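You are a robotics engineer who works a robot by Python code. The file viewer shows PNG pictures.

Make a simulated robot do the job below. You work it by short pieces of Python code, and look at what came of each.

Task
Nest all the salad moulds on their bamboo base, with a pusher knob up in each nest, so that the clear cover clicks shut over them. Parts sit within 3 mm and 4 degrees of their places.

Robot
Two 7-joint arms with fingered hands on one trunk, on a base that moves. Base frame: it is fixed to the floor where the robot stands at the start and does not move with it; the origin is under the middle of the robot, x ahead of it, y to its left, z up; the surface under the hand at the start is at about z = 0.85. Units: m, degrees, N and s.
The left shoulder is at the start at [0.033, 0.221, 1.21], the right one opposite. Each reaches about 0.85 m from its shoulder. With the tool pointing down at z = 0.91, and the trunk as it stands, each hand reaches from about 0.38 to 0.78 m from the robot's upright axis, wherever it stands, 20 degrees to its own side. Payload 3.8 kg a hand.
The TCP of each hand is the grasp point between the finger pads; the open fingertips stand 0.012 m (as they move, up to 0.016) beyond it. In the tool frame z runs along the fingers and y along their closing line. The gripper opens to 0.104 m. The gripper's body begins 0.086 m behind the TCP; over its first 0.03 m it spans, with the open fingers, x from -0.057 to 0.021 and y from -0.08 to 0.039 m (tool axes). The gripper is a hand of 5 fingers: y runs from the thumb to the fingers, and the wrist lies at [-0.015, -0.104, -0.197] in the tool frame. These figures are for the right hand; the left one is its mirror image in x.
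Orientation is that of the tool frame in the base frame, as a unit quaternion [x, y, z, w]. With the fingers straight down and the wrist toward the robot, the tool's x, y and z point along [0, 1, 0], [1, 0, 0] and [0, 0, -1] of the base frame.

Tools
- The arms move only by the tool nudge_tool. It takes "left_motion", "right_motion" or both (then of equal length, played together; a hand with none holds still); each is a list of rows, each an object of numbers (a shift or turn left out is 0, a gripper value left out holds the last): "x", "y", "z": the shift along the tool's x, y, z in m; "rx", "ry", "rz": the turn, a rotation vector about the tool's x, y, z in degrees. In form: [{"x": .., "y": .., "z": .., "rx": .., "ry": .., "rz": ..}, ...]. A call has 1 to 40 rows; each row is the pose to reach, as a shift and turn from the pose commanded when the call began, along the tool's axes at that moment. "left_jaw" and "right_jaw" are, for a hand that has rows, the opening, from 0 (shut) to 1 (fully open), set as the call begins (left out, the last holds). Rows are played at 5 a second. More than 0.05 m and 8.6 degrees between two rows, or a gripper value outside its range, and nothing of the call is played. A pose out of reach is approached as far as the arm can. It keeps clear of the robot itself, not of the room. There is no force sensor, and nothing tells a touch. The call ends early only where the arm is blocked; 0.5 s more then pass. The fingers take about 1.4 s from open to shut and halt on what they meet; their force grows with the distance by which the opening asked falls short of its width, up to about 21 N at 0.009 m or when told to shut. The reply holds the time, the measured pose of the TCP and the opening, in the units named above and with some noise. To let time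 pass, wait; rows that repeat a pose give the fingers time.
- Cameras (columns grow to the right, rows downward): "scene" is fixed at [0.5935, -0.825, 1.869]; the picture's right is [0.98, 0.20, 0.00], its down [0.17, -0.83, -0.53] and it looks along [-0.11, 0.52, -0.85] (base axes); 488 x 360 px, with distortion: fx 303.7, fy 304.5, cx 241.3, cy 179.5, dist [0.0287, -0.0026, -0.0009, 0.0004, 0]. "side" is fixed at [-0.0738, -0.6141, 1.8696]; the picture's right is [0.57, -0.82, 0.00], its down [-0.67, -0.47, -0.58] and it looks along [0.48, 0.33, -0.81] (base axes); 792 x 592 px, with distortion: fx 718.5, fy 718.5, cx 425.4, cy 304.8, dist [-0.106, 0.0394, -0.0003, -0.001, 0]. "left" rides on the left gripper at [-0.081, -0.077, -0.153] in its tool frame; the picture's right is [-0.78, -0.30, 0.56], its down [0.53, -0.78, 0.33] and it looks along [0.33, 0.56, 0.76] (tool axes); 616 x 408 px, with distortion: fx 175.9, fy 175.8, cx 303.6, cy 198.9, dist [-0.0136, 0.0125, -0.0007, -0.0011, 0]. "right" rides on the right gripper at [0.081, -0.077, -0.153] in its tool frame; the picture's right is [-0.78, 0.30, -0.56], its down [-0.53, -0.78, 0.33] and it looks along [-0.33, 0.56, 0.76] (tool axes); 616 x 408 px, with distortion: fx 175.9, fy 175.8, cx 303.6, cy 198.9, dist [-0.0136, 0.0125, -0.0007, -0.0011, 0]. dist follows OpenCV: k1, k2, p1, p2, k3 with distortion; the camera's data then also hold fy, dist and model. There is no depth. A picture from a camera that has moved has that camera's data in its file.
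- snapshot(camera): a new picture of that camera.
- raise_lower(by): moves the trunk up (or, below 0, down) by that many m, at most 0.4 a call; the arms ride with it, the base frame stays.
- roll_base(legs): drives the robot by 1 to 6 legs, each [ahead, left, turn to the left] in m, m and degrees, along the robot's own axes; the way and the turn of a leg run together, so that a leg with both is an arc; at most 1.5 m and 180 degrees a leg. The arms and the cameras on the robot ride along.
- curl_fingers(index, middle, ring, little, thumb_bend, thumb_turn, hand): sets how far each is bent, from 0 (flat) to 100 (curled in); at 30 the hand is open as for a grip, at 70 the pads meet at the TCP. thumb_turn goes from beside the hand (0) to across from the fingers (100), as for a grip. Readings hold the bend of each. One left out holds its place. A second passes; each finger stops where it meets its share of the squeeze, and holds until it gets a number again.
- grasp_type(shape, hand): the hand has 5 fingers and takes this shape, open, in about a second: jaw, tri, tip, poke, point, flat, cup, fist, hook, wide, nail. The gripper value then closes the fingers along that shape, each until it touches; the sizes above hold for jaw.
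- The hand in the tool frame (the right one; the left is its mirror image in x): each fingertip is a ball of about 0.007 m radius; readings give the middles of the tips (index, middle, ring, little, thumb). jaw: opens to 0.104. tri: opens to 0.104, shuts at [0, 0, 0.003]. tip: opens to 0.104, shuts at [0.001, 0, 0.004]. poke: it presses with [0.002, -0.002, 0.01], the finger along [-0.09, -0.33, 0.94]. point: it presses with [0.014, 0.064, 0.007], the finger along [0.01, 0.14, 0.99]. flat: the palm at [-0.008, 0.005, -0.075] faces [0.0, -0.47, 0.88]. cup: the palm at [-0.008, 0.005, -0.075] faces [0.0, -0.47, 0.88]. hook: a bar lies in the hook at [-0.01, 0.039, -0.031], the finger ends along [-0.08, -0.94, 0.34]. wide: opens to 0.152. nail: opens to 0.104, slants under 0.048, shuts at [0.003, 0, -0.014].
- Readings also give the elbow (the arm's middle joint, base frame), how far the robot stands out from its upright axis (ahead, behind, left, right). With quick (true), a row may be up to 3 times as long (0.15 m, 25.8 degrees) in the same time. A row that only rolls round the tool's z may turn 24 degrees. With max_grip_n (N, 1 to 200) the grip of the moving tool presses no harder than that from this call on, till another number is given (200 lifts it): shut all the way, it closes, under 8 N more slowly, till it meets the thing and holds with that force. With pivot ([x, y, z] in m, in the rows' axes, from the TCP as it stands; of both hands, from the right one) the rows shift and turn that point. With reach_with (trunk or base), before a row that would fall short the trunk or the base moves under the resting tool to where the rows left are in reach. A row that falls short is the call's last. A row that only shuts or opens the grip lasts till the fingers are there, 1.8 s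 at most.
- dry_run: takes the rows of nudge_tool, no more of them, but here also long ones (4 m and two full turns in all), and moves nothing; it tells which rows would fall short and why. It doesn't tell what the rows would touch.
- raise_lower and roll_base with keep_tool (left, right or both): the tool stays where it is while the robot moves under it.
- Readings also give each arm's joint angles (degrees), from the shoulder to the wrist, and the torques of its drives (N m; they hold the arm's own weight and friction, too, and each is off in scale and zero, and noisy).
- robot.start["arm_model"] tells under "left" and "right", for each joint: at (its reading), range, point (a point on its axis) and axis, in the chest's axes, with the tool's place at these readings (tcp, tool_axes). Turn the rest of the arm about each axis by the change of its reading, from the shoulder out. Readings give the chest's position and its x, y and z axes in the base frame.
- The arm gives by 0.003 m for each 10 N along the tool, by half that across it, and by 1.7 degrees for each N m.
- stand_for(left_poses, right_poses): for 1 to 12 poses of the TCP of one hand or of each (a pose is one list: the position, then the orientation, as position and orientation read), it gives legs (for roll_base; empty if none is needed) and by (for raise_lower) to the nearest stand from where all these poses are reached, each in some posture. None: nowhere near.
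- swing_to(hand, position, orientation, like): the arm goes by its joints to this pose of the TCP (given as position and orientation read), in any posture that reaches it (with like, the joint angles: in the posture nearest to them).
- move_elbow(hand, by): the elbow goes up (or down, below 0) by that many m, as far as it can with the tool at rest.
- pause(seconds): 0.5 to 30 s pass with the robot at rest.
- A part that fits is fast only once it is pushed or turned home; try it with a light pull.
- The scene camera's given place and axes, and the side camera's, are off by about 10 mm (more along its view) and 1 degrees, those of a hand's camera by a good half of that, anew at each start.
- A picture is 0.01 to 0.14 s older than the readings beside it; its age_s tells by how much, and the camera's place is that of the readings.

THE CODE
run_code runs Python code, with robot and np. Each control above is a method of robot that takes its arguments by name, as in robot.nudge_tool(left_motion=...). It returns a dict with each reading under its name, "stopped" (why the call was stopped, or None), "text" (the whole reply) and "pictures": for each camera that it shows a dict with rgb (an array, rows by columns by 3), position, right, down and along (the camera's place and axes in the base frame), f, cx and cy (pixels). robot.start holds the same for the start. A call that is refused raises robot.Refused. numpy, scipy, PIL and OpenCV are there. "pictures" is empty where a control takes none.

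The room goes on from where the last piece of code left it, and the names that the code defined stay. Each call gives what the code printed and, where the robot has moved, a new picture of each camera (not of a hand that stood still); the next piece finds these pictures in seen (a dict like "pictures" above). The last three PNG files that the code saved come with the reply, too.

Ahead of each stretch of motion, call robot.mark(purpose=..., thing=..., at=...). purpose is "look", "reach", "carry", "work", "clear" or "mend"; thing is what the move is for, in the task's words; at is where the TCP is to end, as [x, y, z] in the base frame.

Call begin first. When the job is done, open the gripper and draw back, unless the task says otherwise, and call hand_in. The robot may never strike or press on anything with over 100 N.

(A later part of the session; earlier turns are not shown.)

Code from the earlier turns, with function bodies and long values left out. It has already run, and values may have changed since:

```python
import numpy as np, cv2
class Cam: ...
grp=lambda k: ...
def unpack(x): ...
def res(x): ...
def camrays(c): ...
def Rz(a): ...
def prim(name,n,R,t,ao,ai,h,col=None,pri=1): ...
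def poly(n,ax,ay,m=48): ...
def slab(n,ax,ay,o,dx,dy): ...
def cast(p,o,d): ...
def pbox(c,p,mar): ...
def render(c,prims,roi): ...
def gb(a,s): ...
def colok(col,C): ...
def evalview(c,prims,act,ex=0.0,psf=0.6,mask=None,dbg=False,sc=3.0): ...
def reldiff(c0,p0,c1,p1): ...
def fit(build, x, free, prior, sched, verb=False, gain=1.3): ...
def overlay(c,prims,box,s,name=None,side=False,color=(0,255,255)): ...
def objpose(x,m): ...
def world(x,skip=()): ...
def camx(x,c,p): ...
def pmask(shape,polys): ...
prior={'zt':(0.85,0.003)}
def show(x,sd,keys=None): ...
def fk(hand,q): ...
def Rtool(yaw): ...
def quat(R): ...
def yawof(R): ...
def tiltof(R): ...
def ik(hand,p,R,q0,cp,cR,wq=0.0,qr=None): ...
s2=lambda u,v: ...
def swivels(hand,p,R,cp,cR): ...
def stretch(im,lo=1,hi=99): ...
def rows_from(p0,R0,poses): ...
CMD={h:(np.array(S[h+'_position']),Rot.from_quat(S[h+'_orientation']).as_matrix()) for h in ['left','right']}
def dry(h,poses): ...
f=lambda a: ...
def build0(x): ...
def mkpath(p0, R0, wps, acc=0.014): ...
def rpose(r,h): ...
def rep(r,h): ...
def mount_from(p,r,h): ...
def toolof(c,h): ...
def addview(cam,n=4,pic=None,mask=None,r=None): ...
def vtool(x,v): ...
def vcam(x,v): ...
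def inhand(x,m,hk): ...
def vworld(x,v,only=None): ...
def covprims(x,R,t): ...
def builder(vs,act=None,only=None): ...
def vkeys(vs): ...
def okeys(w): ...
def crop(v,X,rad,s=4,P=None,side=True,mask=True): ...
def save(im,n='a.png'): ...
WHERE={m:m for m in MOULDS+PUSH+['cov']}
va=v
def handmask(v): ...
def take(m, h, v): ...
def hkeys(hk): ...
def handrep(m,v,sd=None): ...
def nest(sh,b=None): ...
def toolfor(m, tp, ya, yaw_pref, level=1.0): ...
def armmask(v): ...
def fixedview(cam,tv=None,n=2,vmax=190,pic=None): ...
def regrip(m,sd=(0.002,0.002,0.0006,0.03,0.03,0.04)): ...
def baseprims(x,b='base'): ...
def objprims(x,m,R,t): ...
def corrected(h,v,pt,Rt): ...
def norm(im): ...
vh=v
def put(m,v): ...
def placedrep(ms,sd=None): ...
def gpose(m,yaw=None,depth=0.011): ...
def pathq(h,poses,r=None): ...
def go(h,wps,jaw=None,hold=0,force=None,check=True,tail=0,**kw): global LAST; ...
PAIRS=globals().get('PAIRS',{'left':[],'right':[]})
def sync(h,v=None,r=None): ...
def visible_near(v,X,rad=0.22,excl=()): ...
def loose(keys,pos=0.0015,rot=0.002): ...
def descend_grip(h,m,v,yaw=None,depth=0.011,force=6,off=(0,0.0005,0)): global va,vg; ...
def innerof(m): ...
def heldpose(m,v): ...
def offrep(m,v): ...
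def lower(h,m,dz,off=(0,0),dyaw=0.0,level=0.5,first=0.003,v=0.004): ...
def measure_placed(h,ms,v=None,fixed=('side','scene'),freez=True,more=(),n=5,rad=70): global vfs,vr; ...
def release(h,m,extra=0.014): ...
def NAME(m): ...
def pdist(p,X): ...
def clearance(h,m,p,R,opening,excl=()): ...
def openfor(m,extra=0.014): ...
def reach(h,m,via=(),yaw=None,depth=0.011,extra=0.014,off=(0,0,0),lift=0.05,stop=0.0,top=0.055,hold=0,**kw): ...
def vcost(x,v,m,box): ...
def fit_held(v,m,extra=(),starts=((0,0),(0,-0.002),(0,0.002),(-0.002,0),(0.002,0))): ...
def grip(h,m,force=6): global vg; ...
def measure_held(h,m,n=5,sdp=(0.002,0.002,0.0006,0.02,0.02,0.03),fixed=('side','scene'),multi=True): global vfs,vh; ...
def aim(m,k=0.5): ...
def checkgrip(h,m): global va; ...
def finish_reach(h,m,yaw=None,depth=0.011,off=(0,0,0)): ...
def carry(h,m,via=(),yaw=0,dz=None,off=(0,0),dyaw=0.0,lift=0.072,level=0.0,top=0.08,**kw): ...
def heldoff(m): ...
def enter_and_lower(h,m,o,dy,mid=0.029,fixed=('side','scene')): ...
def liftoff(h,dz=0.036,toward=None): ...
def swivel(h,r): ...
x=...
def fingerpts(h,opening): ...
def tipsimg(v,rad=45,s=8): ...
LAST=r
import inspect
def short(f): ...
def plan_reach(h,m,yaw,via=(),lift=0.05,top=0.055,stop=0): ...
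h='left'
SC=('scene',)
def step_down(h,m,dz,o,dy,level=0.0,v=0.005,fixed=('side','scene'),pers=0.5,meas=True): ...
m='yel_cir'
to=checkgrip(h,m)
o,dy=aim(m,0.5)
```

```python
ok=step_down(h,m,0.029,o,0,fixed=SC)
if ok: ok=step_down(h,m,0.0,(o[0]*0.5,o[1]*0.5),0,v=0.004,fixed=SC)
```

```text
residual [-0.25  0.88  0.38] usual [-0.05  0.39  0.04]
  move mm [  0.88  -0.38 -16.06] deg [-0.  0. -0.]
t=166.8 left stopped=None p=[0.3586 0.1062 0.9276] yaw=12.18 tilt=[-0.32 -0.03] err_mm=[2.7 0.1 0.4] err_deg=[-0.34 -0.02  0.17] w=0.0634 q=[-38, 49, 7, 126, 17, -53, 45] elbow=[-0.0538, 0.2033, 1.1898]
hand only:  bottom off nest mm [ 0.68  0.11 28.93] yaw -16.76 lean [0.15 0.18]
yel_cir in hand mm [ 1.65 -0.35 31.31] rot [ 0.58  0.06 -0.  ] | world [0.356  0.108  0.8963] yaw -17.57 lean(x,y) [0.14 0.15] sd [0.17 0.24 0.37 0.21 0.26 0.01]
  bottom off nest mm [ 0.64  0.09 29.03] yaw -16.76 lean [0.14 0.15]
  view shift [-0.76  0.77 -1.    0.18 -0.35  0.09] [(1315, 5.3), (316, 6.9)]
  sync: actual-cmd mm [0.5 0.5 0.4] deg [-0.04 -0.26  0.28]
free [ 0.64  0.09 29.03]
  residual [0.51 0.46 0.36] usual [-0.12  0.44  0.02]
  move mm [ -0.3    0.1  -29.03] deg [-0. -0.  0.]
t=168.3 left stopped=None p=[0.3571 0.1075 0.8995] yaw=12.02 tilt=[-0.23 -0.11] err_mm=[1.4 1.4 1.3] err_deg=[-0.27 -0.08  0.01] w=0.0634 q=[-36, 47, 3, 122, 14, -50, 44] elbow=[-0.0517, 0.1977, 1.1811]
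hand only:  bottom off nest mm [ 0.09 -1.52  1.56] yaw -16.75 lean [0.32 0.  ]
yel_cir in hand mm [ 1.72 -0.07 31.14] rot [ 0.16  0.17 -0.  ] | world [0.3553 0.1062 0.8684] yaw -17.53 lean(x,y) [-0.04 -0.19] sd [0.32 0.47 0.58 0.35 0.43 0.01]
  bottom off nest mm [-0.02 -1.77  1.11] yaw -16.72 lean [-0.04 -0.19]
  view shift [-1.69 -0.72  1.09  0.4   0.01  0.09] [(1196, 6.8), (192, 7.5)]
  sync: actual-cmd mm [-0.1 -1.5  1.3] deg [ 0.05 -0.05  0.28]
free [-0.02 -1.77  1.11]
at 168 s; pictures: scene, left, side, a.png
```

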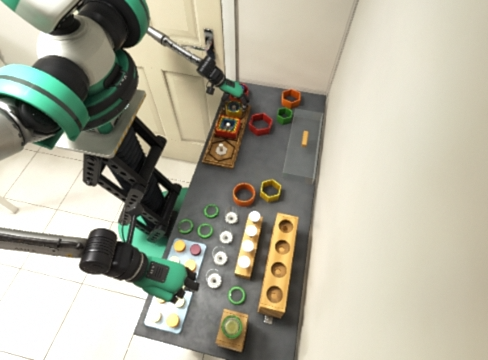

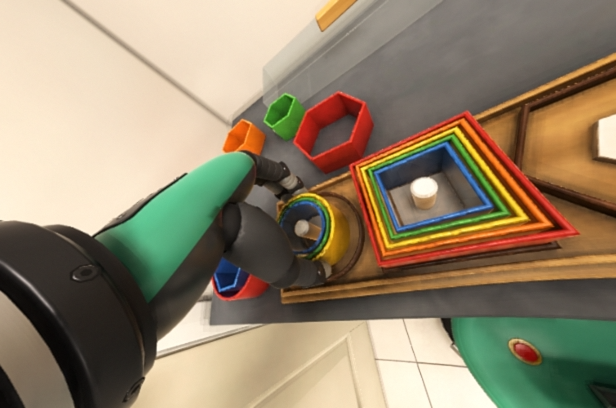

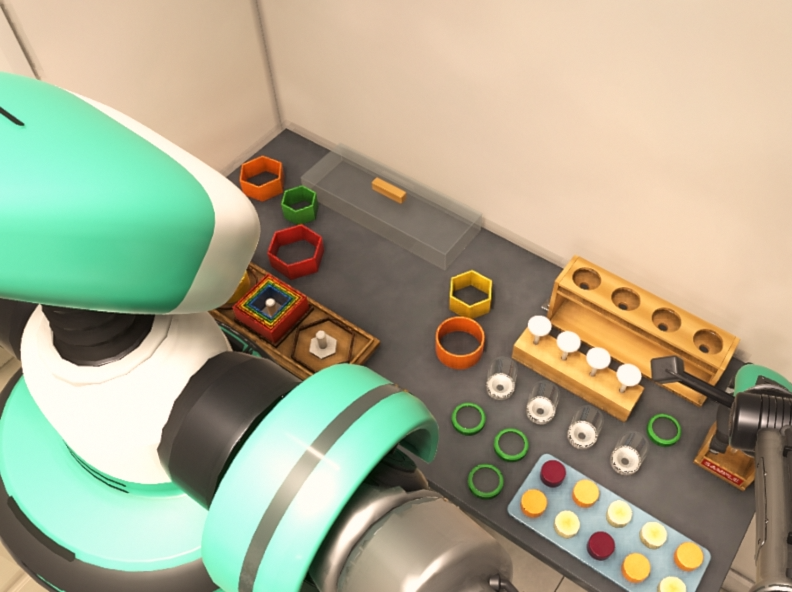

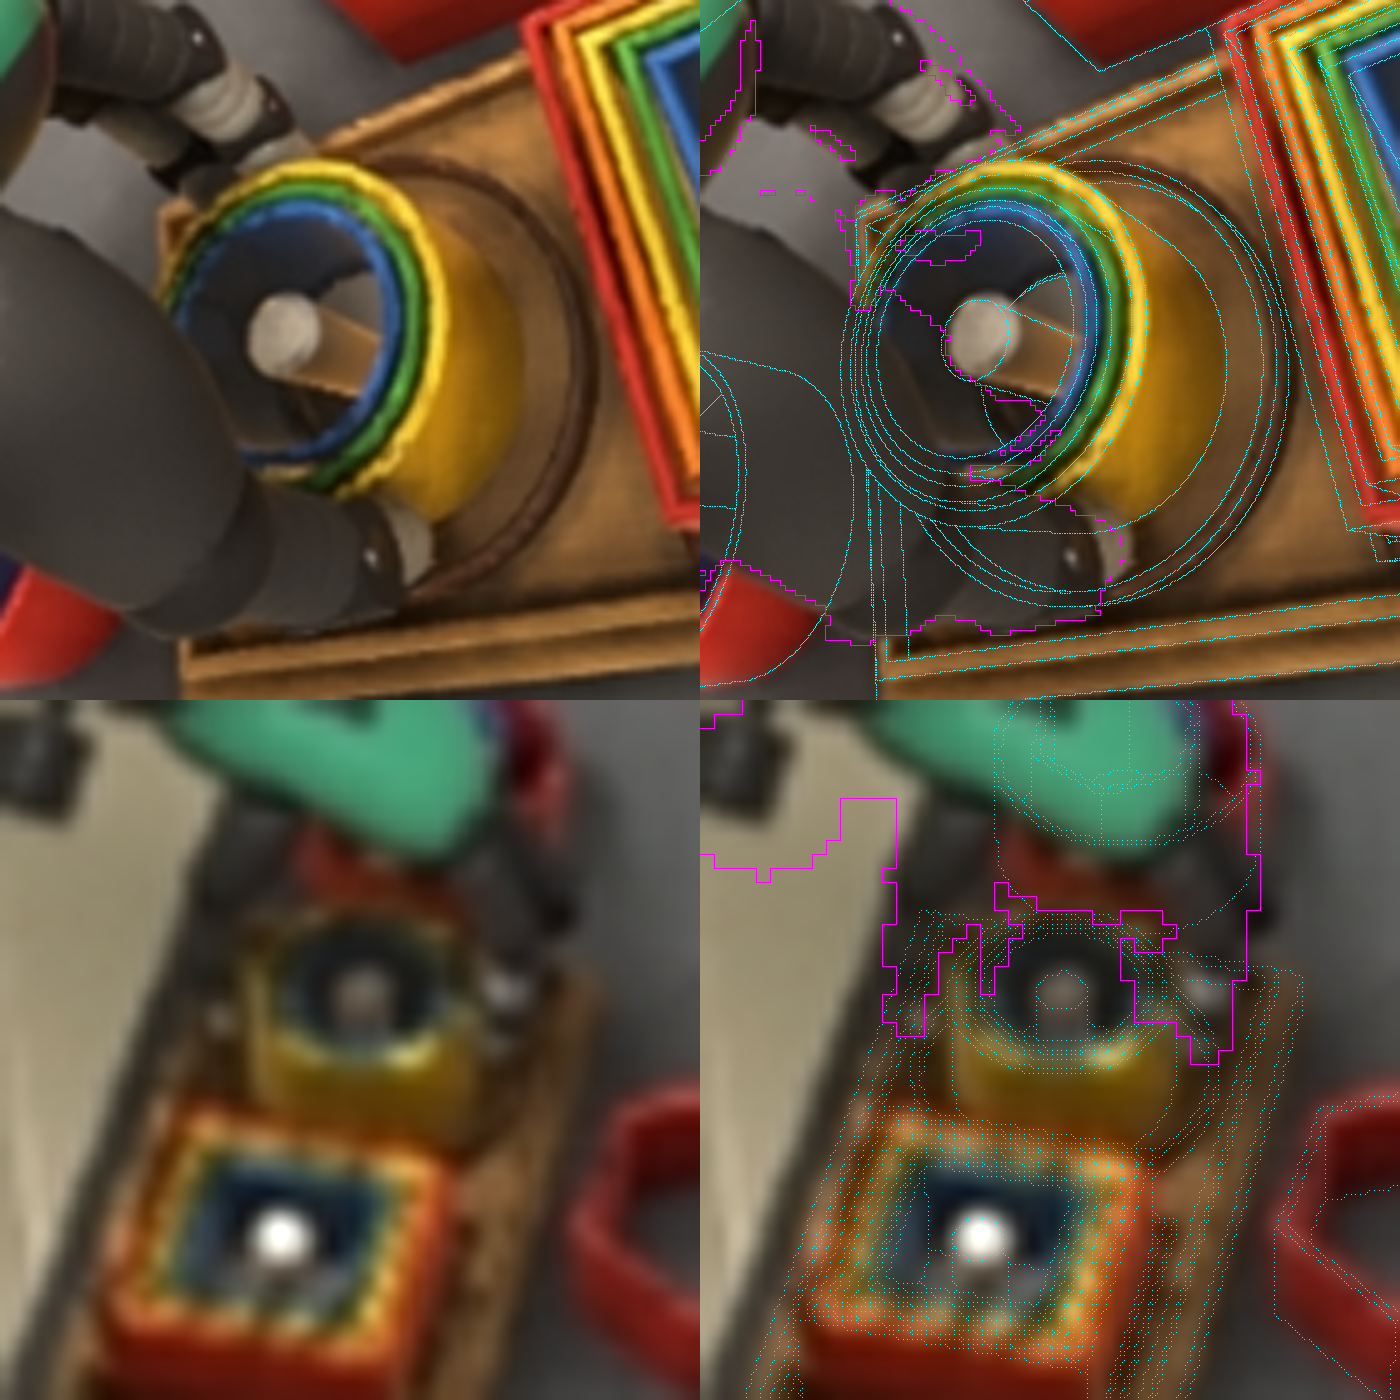

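```python
for n in ['measure_held','fit_held','vcost','addview','builder','fit','vworld']:
    print('=====',n); print(short(globals()[n]))
```

```text
6> 
 K <GET_ITER > <FOR_ITER to L17> ->k C i <B_SUBSCR > k <B_SUBSCR > x k -> <JUMP_BACKWARD to L16> <END_FOR > 
 act, v 'act' -> <RETURN_CONST None> 
 <SWAP 2> 
 <SWAP 2> ->y <RERAISE 0> 
 <SWAP 2> 
 <SWAP 2> ->y <RERAISE 0> 
 <SWAP 2> 
 <SWAP 2> ->y <RERAISE 0> 
 <SWAP 2> 
 <SWAP 2> ->k <RERAISE 0> 
 <SWAP 2> 
 <SWAP 4> ->k ->c_ ->y <RERAISE 0>
===== vcost

 vworld + NULL x, v <CALL 2> ->P vcam + NULL x, v <CALL 2> ->c enumerate + NULL P <CALL 1> <GET_ITER > i p <SWAP 3> <LIST 0> <SWAP 2> <GET_ITER > <FOR_ITER to L3> <UNPACK_SEQUENCE 2> ->i, p p 'name' <B_SUBSCR > rstrip + NULL|self 'K' <CALL 1> m <COMPARE_OP bool(==)> <POP_JUMP_IF_TRUE to L2> <JUMP_BACKWARD to L1> i <LIST_APPEND 2> <JUMP_BACKWARD to L1> <END_FOR > ->act ->i ->p 
 NIT 0 <B_SUBSCR > ->n0 2 NIT 0 -> 
 evalview + NULL c, P act 0 0.88 v 'mask' <B_SUBSCR > True 5.0 ('dbg', 'sc') <CALL_KW 8> <UNPACK_SEQUENCE 2> ->e, D n0 NIT 0 -> 
 D 'roi' <B_SUBSCR > <UNPACK_SEQUENCE 4> ->X0, Y0 ->X1, Y1 np full + NULL|self c rgb shape None 2 <B_SLICE > np nan <CALL 2> ->r2 D 'I' <B_SUBSCR > D 'Sy' <B_SUBSCR > <B_OP -> 2 <B_OP **> sum + NULL|self -1 <CALL 1> r2 Y0, Y1 <SLICE 2> X0, X1 <SLICE 2> <TUPLE 2> -> 
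 np nan r2 cv2 dilate + NULL|self v 'mask' <B_SUBSCR > np ones + NULL|self (3, 3) np uint8 <CALL 2> <CALL 2> 0 <COMPARE_OP >> -> 
 np log1p + NULL|self r2 60.0 <B_OP /> <CALL 1> <RETURN_VALUE > 
 <SWAP 2> 
 <SWAP 3> ->p ->i <RERAISE 0>
===== addview

 pic <POP_JUMP_IF_NONE to L1> pic <JUMP_FORWARD to L2> snap + NULL cam, n <CALL 2> ->p, r <COPY 1> <TO_BOOL > <POP_JUMP_IF_TRUE to L3> LAST ->r 
 dict + NULL cam, p 'v%d_' len + NULL VIEWS <CALL 1> <B_OP %> dict + NULL WHERE <CALL 1> mask Cam + NULL p <CALL 1> r items + NULL|self <CALL 0> <GET_ITER > k q <SWAP 3> <MAP 0> <SWAP 2> <GET_ITER > <FOR_ITER to L6> <UNPACK_SEQUENCE 2> ->k, q k 'pictures' <COMPARE_OP bool(!=)> <POP_JUMP_IF_TRUE to L5> <JUMP_BACKWARD to L4> k, q <MAP_ADD 2> <JUMP_BACKWARD to L4> <END_FOR > <SWAP 3> ->q ->k ('cam', 'pic', 'id', 'where', 'mask', 'c0', 'r') <CALL_KW 7> ->v 
 VIEWS append + NULL|self v <CALL 1> 
 cam ('left', 'right') <CONTAINS_OP 0> <POP_JUMP_IF_FALSE to L11> 
 range + NULL 6 <CALL 1> <GET_ITER > <FOR_ITER to L10> ->j 0.0 x v 'id' <B_SUBSCR > str + NULL j <CALL 1> <B_OP +> -> 0 j 3 <COMPARE_OP bool(<)> <POP_JUMP_IF_FALSE to L8> 0.0006 <JUMP_FORWARD to L9> 0.0015 <TUPLE 2> prior v 'id' <B_SUBSCR > str + NULL j <CALL 1> <B_OP +> -> <JUMP_BACKWARD to L7> <END_FOR > 
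 mask <POP_JUMP_IF_NOT_NONE to L11> handmask + NULL v <CALL 1> v 'mask' -> 
 v <RETURN_VALUE > 
 <SWAP 2> 
 <SWAP 3> ->q ->k <RERAISE 0>
===== builder

 <MAKE_CELL vs> <MAKE_CELL act> <MAKE_CELL only> 
 act only vs <TUPLE 3> <code object b at 0x7f85ca44bc40, file "<string>", line 57> <MAKE_FUNCTION > <SET_FUNCTION_ATTRIBUTE closure> ->b 
 b <RETURN_VALUE >
===== fit

 dict + NULL x <CALL 1> ->x len + NULL free <CALL 1> ->n 
 sched <GET_ITER > <EXTENDED_ARG 2> <FOR_ITER to L24> ->ex 
 build x <CALL 1> ->V, V <GET_ITER > c pr act mask psf <SWAP 6> <LIST 0> <SWAP 2> <GET_ITER > <FOR_ITER to L3> <UNPACK_SEQUENCE 5> ->c, pr ->act, mask ->psf evalview + NULL c, pr act, ex psf, mask <CALL 6> <LIST_APPEND 2> <JUMP_BACKWARD to L2> <END_FOR > ->ev ->mask ->act ->pr ->c ->psf 
 ev <GET_ITER > e i <SWAP 3> <LIST 0> <SWAP 2> <GET_ITER > <FOR_ITER to L7> ->e e <GET_ITER > i <SWAP 2> <MAP 0> <SWAP 2> <GET_ITER > <FOR_ITER to L6> ->i i np zeros + NULL|self 11 n <TUPLE 2> <CALL 1> <MAP_ADD 2> <JUMP_BACKWARD to L5> <END_FOR > <SWAP 2> ->i <LIST_APPEND 2> <JUMP_BACKWARD to L4> <END_FOR > ->A ->e ->i 
 enumerate + NULL free <CALL 1> <GET_ITER > <FOR_ITER to L13> <UNPACK_SEQUENCE 2> ->j ->k 
 dict + NULL x <CALL 1> ->y y k <COPY 2> <COPY 2> <B_SUBSCR > 1e-06 <B_OP +=> <SWAP 3> <SWAP 2> -> build y <CALL 1> ->V1 
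 enumerate + NULL ev <CALL 1> <GET_ITER > <FOR_ITER to L12> <UNPACK_SEQUENCE 2> ->v ->e 
 e <GET_ITER > <FOR_ITER to L11> ->i reldiff + NULL V v <B_SUBSCR > 0 <B_SUBSCR > V v <B_SUBSCR > 1 <B_SUBSCR > i <B_SUBSCR > V1 v <B_SUBSCR > 0 <B_SUBSCR > V1 v <B_SUBSCR > 1 <B_SUBSCR > i <B_SUBSCR > <CALL 4> 1e-06 <B_OP /> A v <B_SUBSCR > i <B_SUBSCR > None None <SLICE 2> j <TUPLE 2> -> <JUMP_BACKWARD to L10> <END_FOR > <JUMP_BACKWARD to L9> 
 <END_FOR > <JUMP_BACKWARD to L8> 
 <END_FOR > 
 np zeros + NULL|self n, n <TUPLE 2> <CALL 1> ->H np zeros + NULL|self n <CALL 1> ->g 
 enumerate + NULL ev <CALL 1> <GET_ITER > <FOR_ITER to L17> <UNPACK_SEQUENCE 2> ->v ->e 
 e items + NULL|self <CALL 0> <GET_ITER > <FOR_ITER to L16> <UNPACK_SEQUENCE 2> ->i <UNPACK_SEQUENCE 4> ->Hi ->gi ->_ H A v <B_SUBSCR > i <B_SUBSCR > T Hi <B_OP @> A v <B_SUBSCR > i <B_SUBSCR > <B_OP @> gain <B_OP /> <B_OP +=> ->H g A v <B_SUBSCR > i <B_SUBSCR > T gi <B_OP @> <B_OP +=> ->g <JUMP_BACKWARD to L15> <END_FOR > <JUMP_BACKWARD to L14> 
 <END_FOR > 
 enumerate + NULL free <CALL 1> <GET_ITER > <FOR_ITER to L20> <UNPACK_SEQUENCE 2> ->j ->k 
 k prior <CONTAINS_OP 0> <POP_JUMP_IF_FALSE to L19> prior k <B_SUBSCR > <UNPACK_SEQUENCE 2> ->mu ->sd H j j <TUPLE 2> <COPY 2> <COPY 2> <B_SUBSCR > 1 sd 2 <B_OP **> <B_OP /> <B_OP +=> <SWAP 3> <SWAP 2> -> g j <COPY 2> <COPY 2> <B_SUBSCR > mu x k <B_SUBSCR > <B_OP -> sd 2 <B_OP **> <B_OP /> <B_OP +=> <SWAP 3> <SWAP 2> -> <JUMP_BACKWARD to L18> 
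 H j j <TUPLE 2> <COPY 2> <COPY 2> <B_SUBSCR > 2500.0 <B_OP +=> <SWAP 3> <SWAP 2> -> <JUMP_BACKWARD to L18> 
 <END_FOR > 
 np linalg solve + NULL|self H g <CALL 2> ->d 
 enumerate + NULL free <CALL 1> <GET_ITER > <FOR_ITER to L22> <UNPACK_SEQUENCE 2> ->j ->k x k <COPY 2> <COPY 2> <B_SUBSCR > d j <B_SUBSCR > <B_OP +=> <SWAP 3> <SWAP 2> -> <JUMP_BACKWARD to L21> <END_FOR > 
 verb <TO_BOOL > <POP_JUMP_IF_TRUE to L23> <EXTENDED_ARG 2> <JUMP_BACKWARD to L1> np argmax + NULL|self np abs + NULL|self d <CALL 1> <CALL 1> ->j print + NULL ex 'step' free j <B_SUBSCR > round + NULL d j <B_SUBSCR > 5 <CALL 2> 'chi' round + NULL float + NULL d g <B_OP @> <CALL 1> 1 <CALL 2> <CALL 6> <EXTENDED_ARG 2> <JUMP_BACKWARD to L1> 
 <END_FOR > 
 dict + NULL zip + NULL free np sqrt + NULL|self np diag + NULL|self np linalg inv + NULL|self H <CALL 1> <CALL 1> <CALL 1> <CALL 2> <CALL 1> ->sd 
 x sd enumerate + NULL ev <CALL 1> <GET_ITER > v e i q <SWAP 5> <LIST 0> <SWAP 2> <GET_ITER > <FOR_ITER to L28> <UNPACK_SEQUENCE 2> ->v ->e e items + NULL|self <CALL 0> <GET_ITER > i q <SWAP 3> <MAP 0> <SWAP 2> <GET_ITER > <FOR_ITER to L27> <UNPACK_SEQUENCE 2> ->i ->q V v <B_SUBSCR > 1 <B_SUBSCR > i <B_SUBSCR > 'name' <B_SUBSCR > q 2 <B_SUBSCR > round + NULL q 3 <B_SUBSCR > 1 <CALL 2> <TUPLE 2> <MAP_ADD 2> <JUMP_BACKWARD to L26> <END_FOR > <SWAP 3> ->q ->i <LIST_APPEND 2> <JUMP_BACKWARD to L25> <END_FOR > <SWAP 5> ->q ->i ->e ->v <TUPLE 3> <RETURN_VALUE > 
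 <SWAP 2> 
 <SWAP 6> ->psf ->mask ->act ->pr ->c <RERAISE 0> 
 <SWAP 2> 
 <SWAP 2> ->i <RERAISE 0> 
 <SWAP 2> 
 <SWAP 3> ->i ->e <RERAISE 0> 
 <SWAP 2> 
 <SWAP 3> ->q ->i <RERAISE 0> 
 <SWAP 2> 
 <SWAP 5> ->q ->i ->e ->v <RERAISE 0>
===== vworld

 baseprims + NULL x, v 'where' <B_SUBSCR > get + NULL|self 'base' 'base' <CALL 2> <CALL 2> ->P 
 MOULDS PUSH <B_OP +> 'cov' <LIST 1> <B_OP +> <GET_ITER > <FOR_ITER to L11> ->m 
 only <POP_JUMP_IF_NONE to L2> m, only <CONTAINS_OP 1> <POP_JUMP_IF_FALSE to L2> <JUMP_BACKWARD to L1> 
 v 'where' <B_SUBSCR > m <B_SUBSCR > ->w 
 w <POP_JUMP_IF_NOT_NONE to L3> <JUMP_BACKWARD to L1> 
 '#' w <CONTAINS_OP 0> <POP_JUMP_IF_FALSE to L7> 
 v 'cam' <B_SUBSCR > HANDOF w <B_SUBSCR > <COMPARE_OP bool(==)> <POP_JUMP_IF_FALSE to L4> v <JUMP_FORWARD to L5> v get + NULL|self 'tv' <CALL 1> ->tv 
 tv <POP_JUMP_IF_NOT_NONE to L6> <JUMP_BACKWARD to L1> 
 vtool + NULL x, tv <CALL 2> <UNPACK_SEQUENCE 2> ->p, R inhand + NULL x, m w <CALL 3> <UNPACK_SEQUENCE 2> ->Ro, to R, Ro <B_OP @> p, R to <B_OP @> <B_OP +> ->t, R <JUMP_FORWARD to L8> 
 objpose + NULL x, w <CALL 2> <UNPACK_SEQUENCE 2> ->R, t 
 P, m 'cov' <COMPARE_OP bool(!=)> <POP_JUMP_IF_FALSE to L9> objprims + NULL x, m R, t <CALL 4> <JUMP_FORWARD to L10> covprims + NULL x, R t <CALL 3> <B_OP +=> ->P <JUMP_BACKWARD to L1> 
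 <END_FOR > 
 P <RETURN_VALUE >
at 168 s; pictures: none, as the robot has not moved
```

```python
for n in ['measure_held','checkgrip','visible_near']:
    print('=====',n); print(short(globals()[n]))
print(vh['act'])
```

```text
===== measure_held

 regrip + NULL m, sdp <CALL 2> ->hk addview + NULL h, n <CALL 2> ->vh m startswith + NULL|self 'pu' <CALL 1> <TO_BOOL > <POP_JUMP_IF_FALSE to L1> 80 <JUMP_FORWARD to L2> 190 ->vm, vm vh 'vmax' -> handmask + NULL vh <CALL 1> vh 'mask' -> 
 nest + NULL m split + NULL|self '_' <CALL 1> 1 <B_SUBSCR > <CALL 1> <UNPACK_SEQUENCE 2> ->N, na BASEP visible_near + NULL vh N 0.26 <CALL 3> <B_OP +> ->act, act vh 'act' -> 
 <MAP 0> prior <DICT_UPDATE 1> loose + NULL vkeys + NULL vh <LIST 1> <CALL 1> <CALL 1> <DICT_UPDATE 1> ->pr 
 x update + NULL|self fit + NULL builder + NULL vh <LIST 1> <CALL 1> x vkeys + NULL vh <LIST 1> <CALL 1> pr <LIST 0> (3, 3, 2, 2, 1.2, 1.2, 0.6, 0.6, 0, 0) <LIST_EXTEND 1> 1.5 ('gain',) <CALL_KW 6> 0 <B_SUBSCR > <CALL 1> 
 multi <TO_BOOL > <POP_JUMP_IF_FALSE to L3> fit_held + NULL vh m <CALL 2> 
 act, m <LIST 1> <B_OP +> vh 'act' -> <LIST 0> ->vfs 
 fixed <GET_ITER > <FOR_ITER to L5> ->c 
 fixedview + NULL c vh vm ('vmax',) <CALL_KW 3> ->w, m <LIST 1> w 'act' -> vfs append + NULL|self w <CALL 1> <JUMP_BACKWARD to L4> 
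 <END_FOR > 
 fit + NULL builder + NULL vh <LIST 1> <CALL 1> x vkeys + NULL vh <LIST 1> <CALL 1> hkeys + NULL hk <CALL 1> <B_OP +> pr 0 <LIST 1> 5 <B_OP *> 1.5 ('gain',) <CALL_KW 6> <UNPACK_SEQUENCE 3> ->y, sd ->info x update + NULL|self y <CALL 1> print + NULL 'hand only:' '' ('end',) <CALL_KW 2> offrep + NULL m vh <CALL 2> 
 fit + NULL builder + NULL vh <LIST 1> vfs <B_OP +> <CALL 1> x vkeys + NULL vh <LIST 1> <CALL 1> hkeys + NULL hk <CALL 1> <B_OP +> pr 0 <LIST 1> 6 <B_OP *> 1.5 ('gain',) <CALL_KW 6> <UNPACK_SEQUENCE 3> ->y, sd ->info x update + NULL|self y <CALL 1> handrep + NULL m vh sd <CALL 3> offrep + NULL m vh <CALL 2> 
 print + NULL '  view shift' np round + NULL|self vkeys + NULL vh <LIST 1> <CALL 1> <GET_ITER > k <SWAP 2> <LIST 0> <SWAP 2> <GET_ITER > <FOR_ITER to L9> ->k x k <B_SUBSCR > k -1 <B_SUBSCR > '012' <CONTAINS_OP 0> <POP_JUMP_IF_FALSE to L7> 1000 <JUMP_FORWARD to L8> 57.3 <B_OP *> <LIST_APPEND 2> <JUMP_BACKWARD to L6> <END_FOR > <SWAP 2> ->k 2 <CALL 2> info <GET_ITER > i <SWAP 2> <LIST 0> <SWAP 2> <GET_ITER > <FOR_ITER to L11> ->i i get + NULL|self m <CALL 1> <LIST_APPEND 2> <JUMP_BACKWARD to L10> <END_FOR > <SWAP 2> ->i <CALL 3> sync + NULL h vh <CALL 2> 
 vtool + NULL x vh <CALL 2> <UNPACK_SEQUENCE 2> ->p ->Rt p Rt <LIST 0> (0, 0, 0.02) <LIST_EXTEND 1> <B_OP @> <B_OP +> ->X 
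 save + NULL np vstack + NULL|self crop + NULL vh X 70 5 <CALL 4> crop + NULL vfs 0 <B_SUBSCR > X <LIST 2> (50, 7) (25, 14) ('side', 'scene') <CONST_KEY_MAP 2> vfs 0 <B_SUBSCR > 'cam' <B_SUBSCR > <B_SUBSCR > <LIST_EXTEND 1> <CALL_INTRINSIC_1 INTRINSIC_LIST_TO_TUPLE> <CALL_FUNCTION_EX 0> <LIST 2> <CALL 1> <CALL 1> <RETURN_CONST None> 
 <SWAP 2> 
 <SWAP 2> ->k <RERAISE 0> 
 <SWAP 2> 
 <SWAP 2> ->i <RERAISE 0>
===== checkgrip

 gpose + NULL m <CALL 1> <UNPACK_SEQUENCE 2> ->pg, _ addview + NULL h 3 <CALL 2> ->va m startswith + NULL|self 'pu' <CALL 1> <TO_BOOL > <POP_JUMP_IF_FALSE to L1> 90 <JUMP_FORWARD to L2> 190 va 'vmax' -> handmask + NULL va <CALL 1> va 'mask' -> 
 visible_near + NULL va pg 0.25 <CALL 3> np hypot + NULL|self pg 0 <B_SUBSCR > 0.356 <B_OP -> max + NULL abs + NULL pg 1 <B_SUBSCR > <CALL 1> 0.12 <B_OP -> 0 <CALL 2> <CALL 2> 0.25 <COMPARE_OP bool(<)> <POP_JUMP_IF_FALSE to L3> BASEP <JUMP_FORWARD to L4> <LIST 0> <B_OP +> va 'act' -> WHERE m <B_SUBSCR > ->w 
 <MAP 0> prior <DICT_UPDATE 1> loose + NULL vkeys + NULL va <LIST 1> <CALL 1> 0.001 0.0015 <CALL 3> <DICT_UPDATE 1> w '.x' <B_OP +> x w '.x' <B_OP +> <B_SUBSCR > 0.001 <TUPLE 2> w '.y' <B_OP +> x w '.y' <B_OP +> <B_SUBSCR > 0.001 <TUPLE 2> <MAP 2> <DICT_UPDATE 1> ->pr np array + NULL|self okeys + NULL w <CALL 1> <GET_ITER > k <SWAP 2> <LIST 0> <SWAP 2> <GET_ITER > <FOR_ITER to L6> ->k x k <B_SUBSCR > <LIST_APPEND 2> <JUMP_BACKWARD to L5> <END_FOR > <SWAP 2> ->k <CALL 1> ->old 
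 x update + NULL|self fit + NULL builder + NULL va <LIST 1> <CALL 1> x vkeys + NULL va <LIST 1> <CALL 1> pr <LIST 0> (3, 3, 3, 2, 2, 1.2, 1.2, 0.6, 0.6) <LIST_EXTEND 1> 1.5 ('gain',) <CALL_KW 6> 0 <B_SUBSCR > <CALL 1> 
 fit + NULL builder + NULL va <LIST 1> <CALL 1> x vkeys + NULL va <LIST 1> <CALL 1> okeys + NULL w <CALL 1> <B_OP +> pr 1.0 <LIST 1> 2 <B_OP *> 0 <LIST 1> 5 <B_OP *> <B_OP +> 1.5 ('gain',) <CALL_KW 6> <UNPACK_SEQUENCE 3> ->y, sd ->info x update + NULL|self y <CALL 1> sync + NULL h va <CALL 2> 
 print + NULL '  view shift' np round + NULL|self vkeys + NULL va <LIST 1> <CALL 1> <GET_ITER > k <SWAP 2> <LIST 0> <SWAP 2> <GET_ITER > <FOR_ITER to L10> ->k x k <B_SUBSCR > k -1 <B_SUBSCR > '012' <CONTAINS_OP 0> <POP_JUMP_IF_FALSE to L8> 1000 <JUMP_FORWARD to L9> 57.3 <B_OP *> <LIST_APPEND 2> <JUMP_BACKWARD to L7> <END_FOR > <SWAP 2> ->k 2 <CALL 2> 'obj shift' np round + NULL|self np array + NULL|self okeys + NULL w <CALL 1> <GET_ITER > k <SWAP 2> <LIST 0> <SWAP 2> <GET_ITER > <FOR_ITER to L12> ->k x k <B_SUBSCR > <LIST_APPEND 2> <JUMP_BACKWARD to L11> <END_FOR > <SWAP 2> ->k <CALL 1> old <B_OP -> <LIST 0> (1000, 1000, 57.3) <LIST_EXTEND 1> None len + NULL old <CALL 1> <B_SLICE > <B_OP *> 2 <CALL 2> info 0 <B_SUBSCR > get + NULL|self m <CALL 1> <CALL 5> 
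 vtool + NULL x va <CALL 2> <UNPACK_SEQUENCE 2> ->p, R R T objpose + NULL x w <CALL 2> 1 <B_SUBSCR > p <B_OP -> <B_OP @> ->to print + NULL '  in tool mm' np round + NULL|self to 1000 <B_OP *> 1 <CALL 2> <CALL 2> to <RETURN_VALUE > 
 <SWAP 2> 
 <SWAP 2> ->k <RERAISE 0> 
 <SWAP 2> 
 <SWAP 2> ->k <RERAISE 0> 
 <SWAP 2> 
 <SWAP 2> ->k <RERAISE 0>
===== visible_near

 <LIST 0> ->out 
 MOULDS PUSH <B_OP +> <GET_ITER > <FOR_ITER to L6> ->m 
 v 'where' <B_SUBSCR > m <B_SUBSCR > ->w 
 w <TO_BOOL > <POP_JUMP_IF_TRUE to L2> <JUMP_BACKWARD to L1> '#' w <CONTAINS_OP 1> <POP_JUMP_IF_TRUE to L3> <JUMP_BACKWARD to L1> m, excl <CONTAINS_OP 1> <POP_JUMP_IF_TRUE to L4> <JUMP_BACKWARD to L1> np hypot + NULL|self x w '.x' <B_OP +> <B_SUBSCR > X 0 <B_SUBSCR > <B_OP -> x w '.y' <B_OP +> <B_SUBSCR > X 1 <B_SUBSCR > <B_OP -> <CALL 2> rad <COMPARE_OP bool(<)> <POP_JUMP_IF_TRUE to L5> <JUMP_BACKWARD to L1> out append + NULL|self m <CALL 1> <JUMP_BACKWARD to L1> 
 <END_FOR > 
 out <RETURN_VALUE >
['base', 'lip', 'rib_sq', 'rib_cir', 'rib_hex', 'red_hex', 'gre_hex', 'gre_cir', 'ora_sq', 'red_cir', 'blu_hex', 'yel_sq', 'gre_sq', 'red_sq', 'blu_cir', 'blu_sq', 'pu_sq', 'pu_cir', 'pu_hex', 'yel_cir']
at 168 s; pictures: none, as the robot has not moved
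```

```python
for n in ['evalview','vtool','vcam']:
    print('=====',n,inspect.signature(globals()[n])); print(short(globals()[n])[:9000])
```

```text
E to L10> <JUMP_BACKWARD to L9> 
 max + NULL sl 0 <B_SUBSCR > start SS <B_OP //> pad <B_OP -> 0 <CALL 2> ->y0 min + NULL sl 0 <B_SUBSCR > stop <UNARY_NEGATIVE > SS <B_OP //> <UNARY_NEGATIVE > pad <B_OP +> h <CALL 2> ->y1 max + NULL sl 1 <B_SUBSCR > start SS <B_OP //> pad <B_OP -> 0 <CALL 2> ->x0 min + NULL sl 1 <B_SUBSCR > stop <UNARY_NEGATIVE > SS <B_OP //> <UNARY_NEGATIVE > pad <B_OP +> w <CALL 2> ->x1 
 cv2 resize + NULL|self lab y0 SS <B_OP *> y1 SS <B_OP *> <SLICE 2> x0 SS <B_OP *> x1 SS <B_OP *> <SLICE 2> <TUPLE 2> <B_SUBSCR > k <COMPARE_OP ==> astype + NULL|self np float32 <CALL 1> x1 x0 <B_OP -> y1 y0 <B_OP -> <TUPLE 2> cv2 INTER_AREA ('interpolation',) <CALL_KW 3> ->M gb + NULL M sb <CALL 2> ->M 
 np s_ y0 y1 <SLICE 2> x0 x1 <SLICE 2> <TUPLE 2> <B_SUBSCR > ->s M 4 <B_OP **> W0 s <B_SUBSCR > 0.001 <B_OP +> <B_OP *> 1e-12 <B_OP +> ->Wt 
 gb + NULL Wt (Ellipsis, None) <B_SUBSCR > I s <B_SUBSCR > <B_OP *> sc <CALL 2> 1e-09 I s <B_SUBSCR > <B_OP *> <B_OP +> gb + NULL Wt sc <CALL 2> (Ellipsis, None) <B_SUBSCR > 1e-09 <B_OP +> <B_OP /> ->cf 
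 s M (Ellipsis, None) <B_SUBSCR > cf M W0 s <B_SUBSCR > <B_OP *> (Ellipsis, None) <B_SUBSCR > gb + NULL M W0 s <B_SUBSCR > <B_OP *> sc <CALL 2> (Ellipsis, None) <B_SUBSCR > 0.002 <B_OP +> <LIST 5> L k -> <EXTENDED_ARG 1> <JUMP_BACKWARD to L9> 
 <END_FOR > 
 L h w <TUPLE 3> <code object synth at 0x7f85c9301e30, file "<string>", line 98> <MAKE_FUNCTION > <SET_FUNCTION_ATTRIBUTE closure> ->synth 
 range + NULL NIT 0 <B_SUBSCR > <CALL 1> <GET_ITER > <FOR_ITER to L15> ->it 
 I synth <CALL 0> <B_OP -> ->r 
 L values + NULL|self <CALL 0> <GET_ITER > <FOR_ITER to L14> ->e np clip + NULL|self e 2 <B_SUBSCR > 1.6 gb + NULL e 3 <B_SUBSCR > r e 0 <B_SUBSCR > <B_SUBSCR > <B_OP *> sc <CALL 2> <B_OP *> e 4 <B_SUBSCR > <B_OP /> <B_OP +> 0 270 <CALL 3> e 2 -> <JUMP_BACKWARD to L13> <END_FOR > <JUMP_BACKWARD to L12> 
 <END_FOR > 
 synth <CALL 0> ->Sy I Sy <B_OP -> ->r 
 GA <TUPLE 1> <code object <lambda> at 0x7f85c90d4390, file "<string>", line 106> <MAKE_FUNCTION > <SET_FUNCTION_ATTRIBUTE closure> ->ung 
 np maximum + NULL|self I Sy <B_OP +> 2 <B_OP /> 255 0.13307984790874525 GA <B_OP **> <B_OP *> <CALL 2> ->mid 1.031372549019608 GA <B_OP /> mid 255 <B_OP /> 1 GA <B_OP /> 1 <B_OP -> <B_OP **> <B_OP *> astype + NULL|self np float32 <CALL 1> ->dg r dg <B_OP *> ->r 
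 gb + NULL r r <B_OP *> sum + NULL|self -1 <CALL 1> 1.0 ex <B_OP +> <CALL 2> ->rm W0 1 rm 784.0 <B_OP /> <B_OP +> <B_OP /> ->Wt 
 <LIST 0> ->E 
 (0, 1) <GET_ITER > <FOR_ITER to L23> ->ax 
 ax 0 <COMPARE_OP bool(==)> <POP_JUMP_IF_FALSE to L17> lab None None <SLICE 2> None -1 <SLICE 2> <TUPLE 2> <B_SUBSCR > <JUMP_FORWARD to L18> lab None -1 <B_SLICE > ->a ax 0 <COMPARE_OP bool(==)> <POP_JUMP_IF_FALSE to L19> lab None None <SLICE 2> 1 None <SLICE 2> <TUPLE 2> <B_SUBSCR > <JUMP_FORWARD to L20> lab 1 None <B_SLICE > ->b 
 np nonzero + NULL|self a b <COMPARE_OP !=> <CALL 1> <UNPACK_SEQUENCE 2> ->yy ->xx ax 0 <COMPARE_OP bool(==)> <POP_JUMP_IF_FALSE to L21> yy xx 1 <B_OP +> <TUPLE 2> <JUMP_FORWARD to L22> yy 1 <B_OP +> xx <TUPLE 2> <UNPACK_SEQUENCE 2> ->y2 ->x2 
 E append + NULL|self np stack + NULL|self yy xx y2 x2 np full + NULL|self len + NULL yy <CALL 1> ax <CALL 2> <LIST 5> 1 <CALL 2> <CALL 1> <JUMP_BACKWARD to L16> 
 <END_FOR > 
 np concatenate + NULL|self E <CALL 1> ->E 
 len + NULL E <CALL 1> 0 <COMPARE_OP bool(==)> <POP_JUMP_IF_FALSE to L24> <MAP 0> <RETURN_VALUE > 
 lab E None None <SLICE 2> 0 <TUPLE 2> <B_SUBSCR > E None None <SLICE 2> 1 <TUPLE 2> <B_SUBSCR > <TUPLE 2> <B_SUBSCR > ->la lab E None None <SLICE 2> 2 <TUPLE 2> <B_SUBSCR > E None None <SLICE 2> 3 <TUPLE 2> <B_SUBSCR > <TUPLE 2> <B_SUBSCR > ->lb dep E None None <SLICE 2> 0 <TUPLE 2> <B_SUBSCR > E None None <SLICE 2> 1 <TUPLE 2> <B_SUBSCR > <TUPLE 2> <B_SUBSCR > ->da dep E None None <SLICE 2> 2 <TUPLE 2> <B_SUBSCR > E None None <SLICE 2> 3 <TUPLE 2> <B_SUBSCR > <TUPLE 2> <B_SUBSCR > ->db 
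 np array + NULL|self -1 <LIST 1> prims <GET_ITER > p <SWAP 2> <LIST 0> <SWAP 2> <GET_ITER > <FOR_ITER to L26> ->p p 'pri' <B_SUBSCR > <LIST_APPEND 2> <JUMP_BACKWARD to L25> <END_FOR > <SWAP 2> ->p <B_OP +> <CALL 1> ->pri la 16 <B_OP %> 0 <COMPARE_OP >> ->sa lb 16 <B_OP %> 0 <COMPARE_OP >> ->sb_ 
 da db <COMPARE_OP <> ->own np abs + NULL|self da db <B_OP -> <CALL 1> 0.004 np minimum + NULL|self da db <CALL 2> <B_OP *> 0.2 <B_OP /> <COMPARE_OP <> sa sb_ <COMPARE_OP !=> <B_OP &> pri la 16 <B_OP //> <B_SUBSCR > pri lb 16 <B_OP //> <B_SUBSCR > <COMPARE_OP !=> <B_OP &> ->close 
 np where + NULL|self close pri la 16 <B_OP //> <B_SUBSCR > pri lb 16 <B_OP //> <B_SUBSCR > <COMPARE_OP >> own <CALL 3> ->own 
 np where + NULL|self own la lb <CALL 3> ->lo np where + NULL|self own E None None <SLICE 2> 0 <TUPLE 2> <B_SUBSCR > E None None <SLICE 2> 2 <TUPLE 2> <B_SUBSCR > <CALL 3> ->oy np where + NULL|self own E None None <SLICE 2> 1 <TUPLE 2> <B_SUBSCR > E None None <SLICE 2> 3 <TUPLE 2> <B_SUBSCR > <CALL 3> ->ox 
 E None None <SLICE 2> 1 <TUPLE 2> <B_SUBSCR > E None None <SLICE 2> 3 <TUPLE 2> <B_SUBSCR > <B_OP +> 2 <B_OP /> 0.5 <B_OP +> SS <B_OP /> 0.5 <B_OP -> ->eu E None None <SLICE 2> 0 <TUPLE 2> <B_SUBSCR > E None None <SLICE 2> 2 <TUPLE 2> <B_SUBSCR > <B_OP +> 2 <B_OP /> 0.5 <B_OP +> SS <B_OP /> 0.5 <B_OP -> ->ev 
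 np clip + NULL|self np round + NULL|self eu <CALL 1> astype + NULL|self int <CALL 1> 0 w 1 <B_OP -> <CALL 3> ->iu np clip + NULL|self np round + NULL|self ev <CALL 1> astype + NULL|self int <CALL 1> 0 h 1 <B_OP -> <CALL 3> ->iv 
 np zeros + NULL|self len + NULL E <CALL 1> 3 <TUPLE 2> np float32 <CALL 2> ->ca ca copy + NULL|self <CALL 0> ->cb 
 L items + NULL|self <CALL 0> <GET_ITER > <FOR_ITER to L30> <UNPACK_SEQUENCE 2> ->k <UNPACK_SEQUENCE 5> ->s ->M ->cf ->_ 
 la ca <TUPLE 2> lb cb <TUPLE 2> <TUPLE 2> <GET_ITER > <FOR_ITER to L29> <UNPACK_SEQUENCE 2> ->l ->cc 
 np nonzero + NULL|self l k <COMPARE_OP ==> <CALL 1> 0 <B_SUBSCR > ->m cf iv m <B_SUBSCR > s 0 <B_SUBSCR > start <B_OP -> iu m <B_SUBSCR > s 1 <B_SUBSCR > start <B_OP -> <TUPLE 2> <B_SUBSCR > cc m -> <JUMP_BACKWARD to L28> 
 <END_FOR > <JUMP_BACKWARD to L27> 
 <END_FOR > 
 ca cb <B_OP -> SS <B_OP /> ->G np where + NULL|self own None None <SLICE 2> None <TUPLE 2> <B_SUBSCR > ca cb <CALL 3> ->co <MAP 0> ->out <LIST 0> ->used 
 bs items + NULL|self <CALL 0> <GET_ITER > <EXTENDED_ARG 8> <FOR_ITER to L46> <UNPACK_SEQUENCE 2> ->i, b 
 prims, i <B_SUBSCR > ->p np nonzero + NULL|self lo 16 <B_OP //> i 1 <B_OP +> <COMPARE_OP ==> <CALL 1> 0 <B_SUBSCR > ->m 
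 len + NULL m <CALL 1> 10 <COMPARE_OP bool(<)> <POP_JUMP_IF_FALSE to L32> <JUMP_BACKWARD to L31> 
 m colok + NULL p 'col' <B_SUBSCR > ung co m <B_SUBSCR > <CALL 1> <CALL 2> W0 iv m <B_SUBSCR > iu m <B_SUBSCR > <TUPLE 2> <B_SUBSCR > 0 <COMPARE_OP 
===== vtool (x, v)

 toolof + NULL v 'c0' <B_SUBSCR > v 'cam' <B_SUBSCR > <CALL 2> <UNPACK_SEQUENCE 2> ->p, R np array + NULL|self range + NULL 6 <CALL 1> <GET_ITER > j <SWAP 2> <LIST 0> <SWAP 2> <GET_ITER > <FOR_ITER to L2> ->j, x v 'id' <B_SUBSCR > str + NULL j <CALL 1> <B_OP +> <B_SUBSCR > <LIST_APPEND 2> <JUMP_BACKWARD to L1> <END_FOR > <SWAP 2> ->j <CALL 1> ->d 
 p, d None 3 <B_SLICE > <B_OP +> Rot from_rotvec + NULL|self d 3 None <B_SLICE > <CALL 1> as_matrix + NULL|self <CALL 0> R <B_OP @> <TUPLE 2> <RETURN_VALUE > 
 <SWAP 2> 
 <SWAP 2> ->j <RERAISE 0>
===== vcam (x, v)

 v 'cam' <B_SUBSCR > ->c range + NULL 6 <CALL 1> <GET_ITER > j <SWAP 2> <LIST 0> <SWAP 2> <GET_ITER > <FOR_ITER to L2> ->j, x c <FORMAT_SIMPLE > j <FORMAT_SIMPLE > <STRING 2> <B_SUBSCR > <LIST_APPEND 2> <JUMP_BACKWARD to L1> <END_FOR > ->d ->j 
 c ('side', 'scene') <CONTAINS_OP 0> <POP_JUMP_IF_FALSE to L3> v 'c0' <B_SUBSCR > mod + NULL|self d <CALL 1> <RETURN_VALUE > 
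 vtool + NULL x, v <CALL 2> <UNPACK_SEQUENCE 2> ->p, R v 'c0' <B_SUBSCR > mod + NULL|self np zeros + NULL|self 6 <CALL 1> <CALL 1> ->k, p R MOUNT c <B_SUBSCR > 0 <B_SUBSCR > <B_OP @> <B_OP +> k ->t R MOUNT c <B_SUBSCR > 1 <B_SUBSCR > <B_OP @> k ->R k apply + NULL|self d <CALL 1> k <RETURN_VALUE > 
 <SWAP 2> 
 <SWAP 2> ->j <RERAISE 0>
at 168 s; pictures: none, as the robot has not moved
```

```python
import time
def costmap(y,v,names):
    P=vworld(y,v); c=vcam(y,v)
    act=[i for i,p in enumerate(P) if p['name'].rstrip('K') in names]
    n0=NIT[0]; NIT[0]=2
    try: e,D=evalview(c,P,act,0,0.88,v['mask'],dbg=True,sc=5.0)
    finally: NIT[0]=n0
    X0,Y0,X1,Y1=D['roi']
    r2=np.full(c.rgb.shape[:2],np.nan); r2[Y0:Y1,X0:X1]=((D['I']-D['Sy'])**2).sum(-1)
    r2[cv2.dilate(v['mask'],np.ones((3,3),np.uint8))>0]=np.nan
    return np.log1p(r2/60.0)
def innerrings(v):
    out=[]
    for sh in ('sq','cir','hex'):
        N,_=nest(sh)
        ins=[c+'_'+sh for c in ('blu','gre','yel','ora','red') if v['where'][c+'_'+sh] and '#' not in v['where'][c+'_'+sh] and np.hypot(x[v['where'][c+'_'+sh]+'.x']-N[0],x[v['where'][c+'_'+sh]+'.y']-N[1])<0.01]
        if len(ins)>1: out+=ins
    return out
def fitview(v,pr,verb=True):
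    act=list(v['act']); K=vkeys([v]); red=[a for a in act if a not in innerrings(v)]
    C=[]
    def run(y,a,s):
        v['act']=a
        return fit(builder([v]),y,K,pr,s,gain=1.5)[0]
    y0=dict(x); y0.update({k:0.0 for k in K})
    y=run(y0,red,[3,3,2,2,1.2,1.2,0.6,0.6,0]); C.append(y); yr=y
    C.append(run(y,act,[0.6,0,0,0,0]))
    for d in ((0,0),(-0.0012,0.0015),(-0.0012,-0.0015),(0.001,0.0015)):
        y=dict(y0); y[K[0]]=d[0]; y[K[1]]=d[1]
        C.append(run(y,act,[1.2,1.2,0.6,0.6,0,0,0]))
    v['act']=act
    M=np.array([costmap(y,v,act) for y in C]); ok=np.isfinite(M).all(0); c=M[:,ok].sum(1); i=int(np.argmin(c))
    if verb:
        print('  view starts cost',np.round(c-c.min()).astype(int).tolist(),'pick',i,'y mm',[round(y[K[1]]*1000,1) for y in C])
    for k in K: x[k]=C[i][k]
t0=time.time()
K=vkeys([vh]); print([round(x[k]*(1000 if k[-1] in '012' else 57.3),2) for k in K])
pr={**prior,**loose(K)}
vh['act']=[a for a in vh['act'] if a!=m]
fitview(vh,pr)
print([round(x[k]*(1000 if k[-1] in '012' else 57.3),2) for k in K],time.time()-t0)
offrep(m,vh)
p,Rt=vtool(x,vh)
save(crop(vh,p+Rt@[0,0,0.02]+[0,-0.03,0],100,3.5) if False else crop(vh,p+Rt@[0,0,0.02],70,5))
```

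```text
[np.float64(-1.69), np.float64(-0.72), np.float64(1.09), np.float64(0.4), np.float64(0.01), np.float64(0.09)]
  view starts cost [13477, 2830, 24712, 0, 15909, 25879] pick 3 y mm [np.float64(1.6), np.float64(1.7), np.float64(-0.1), np.float64(1.8), np.float64(-1.1), np.float64(1.8)]
[np.float64(-1.7), np.float64(1.76), np.float64(0.15), np.float64(0.12), np.float64(-0.15), np.float64(0.02)] 99.9036796092987
  bottom off nest mm [0.07 0.55 0.17] yaw -16.79 lean [-0.19  0.1 ]
at 168 s; pictures: a.png
```

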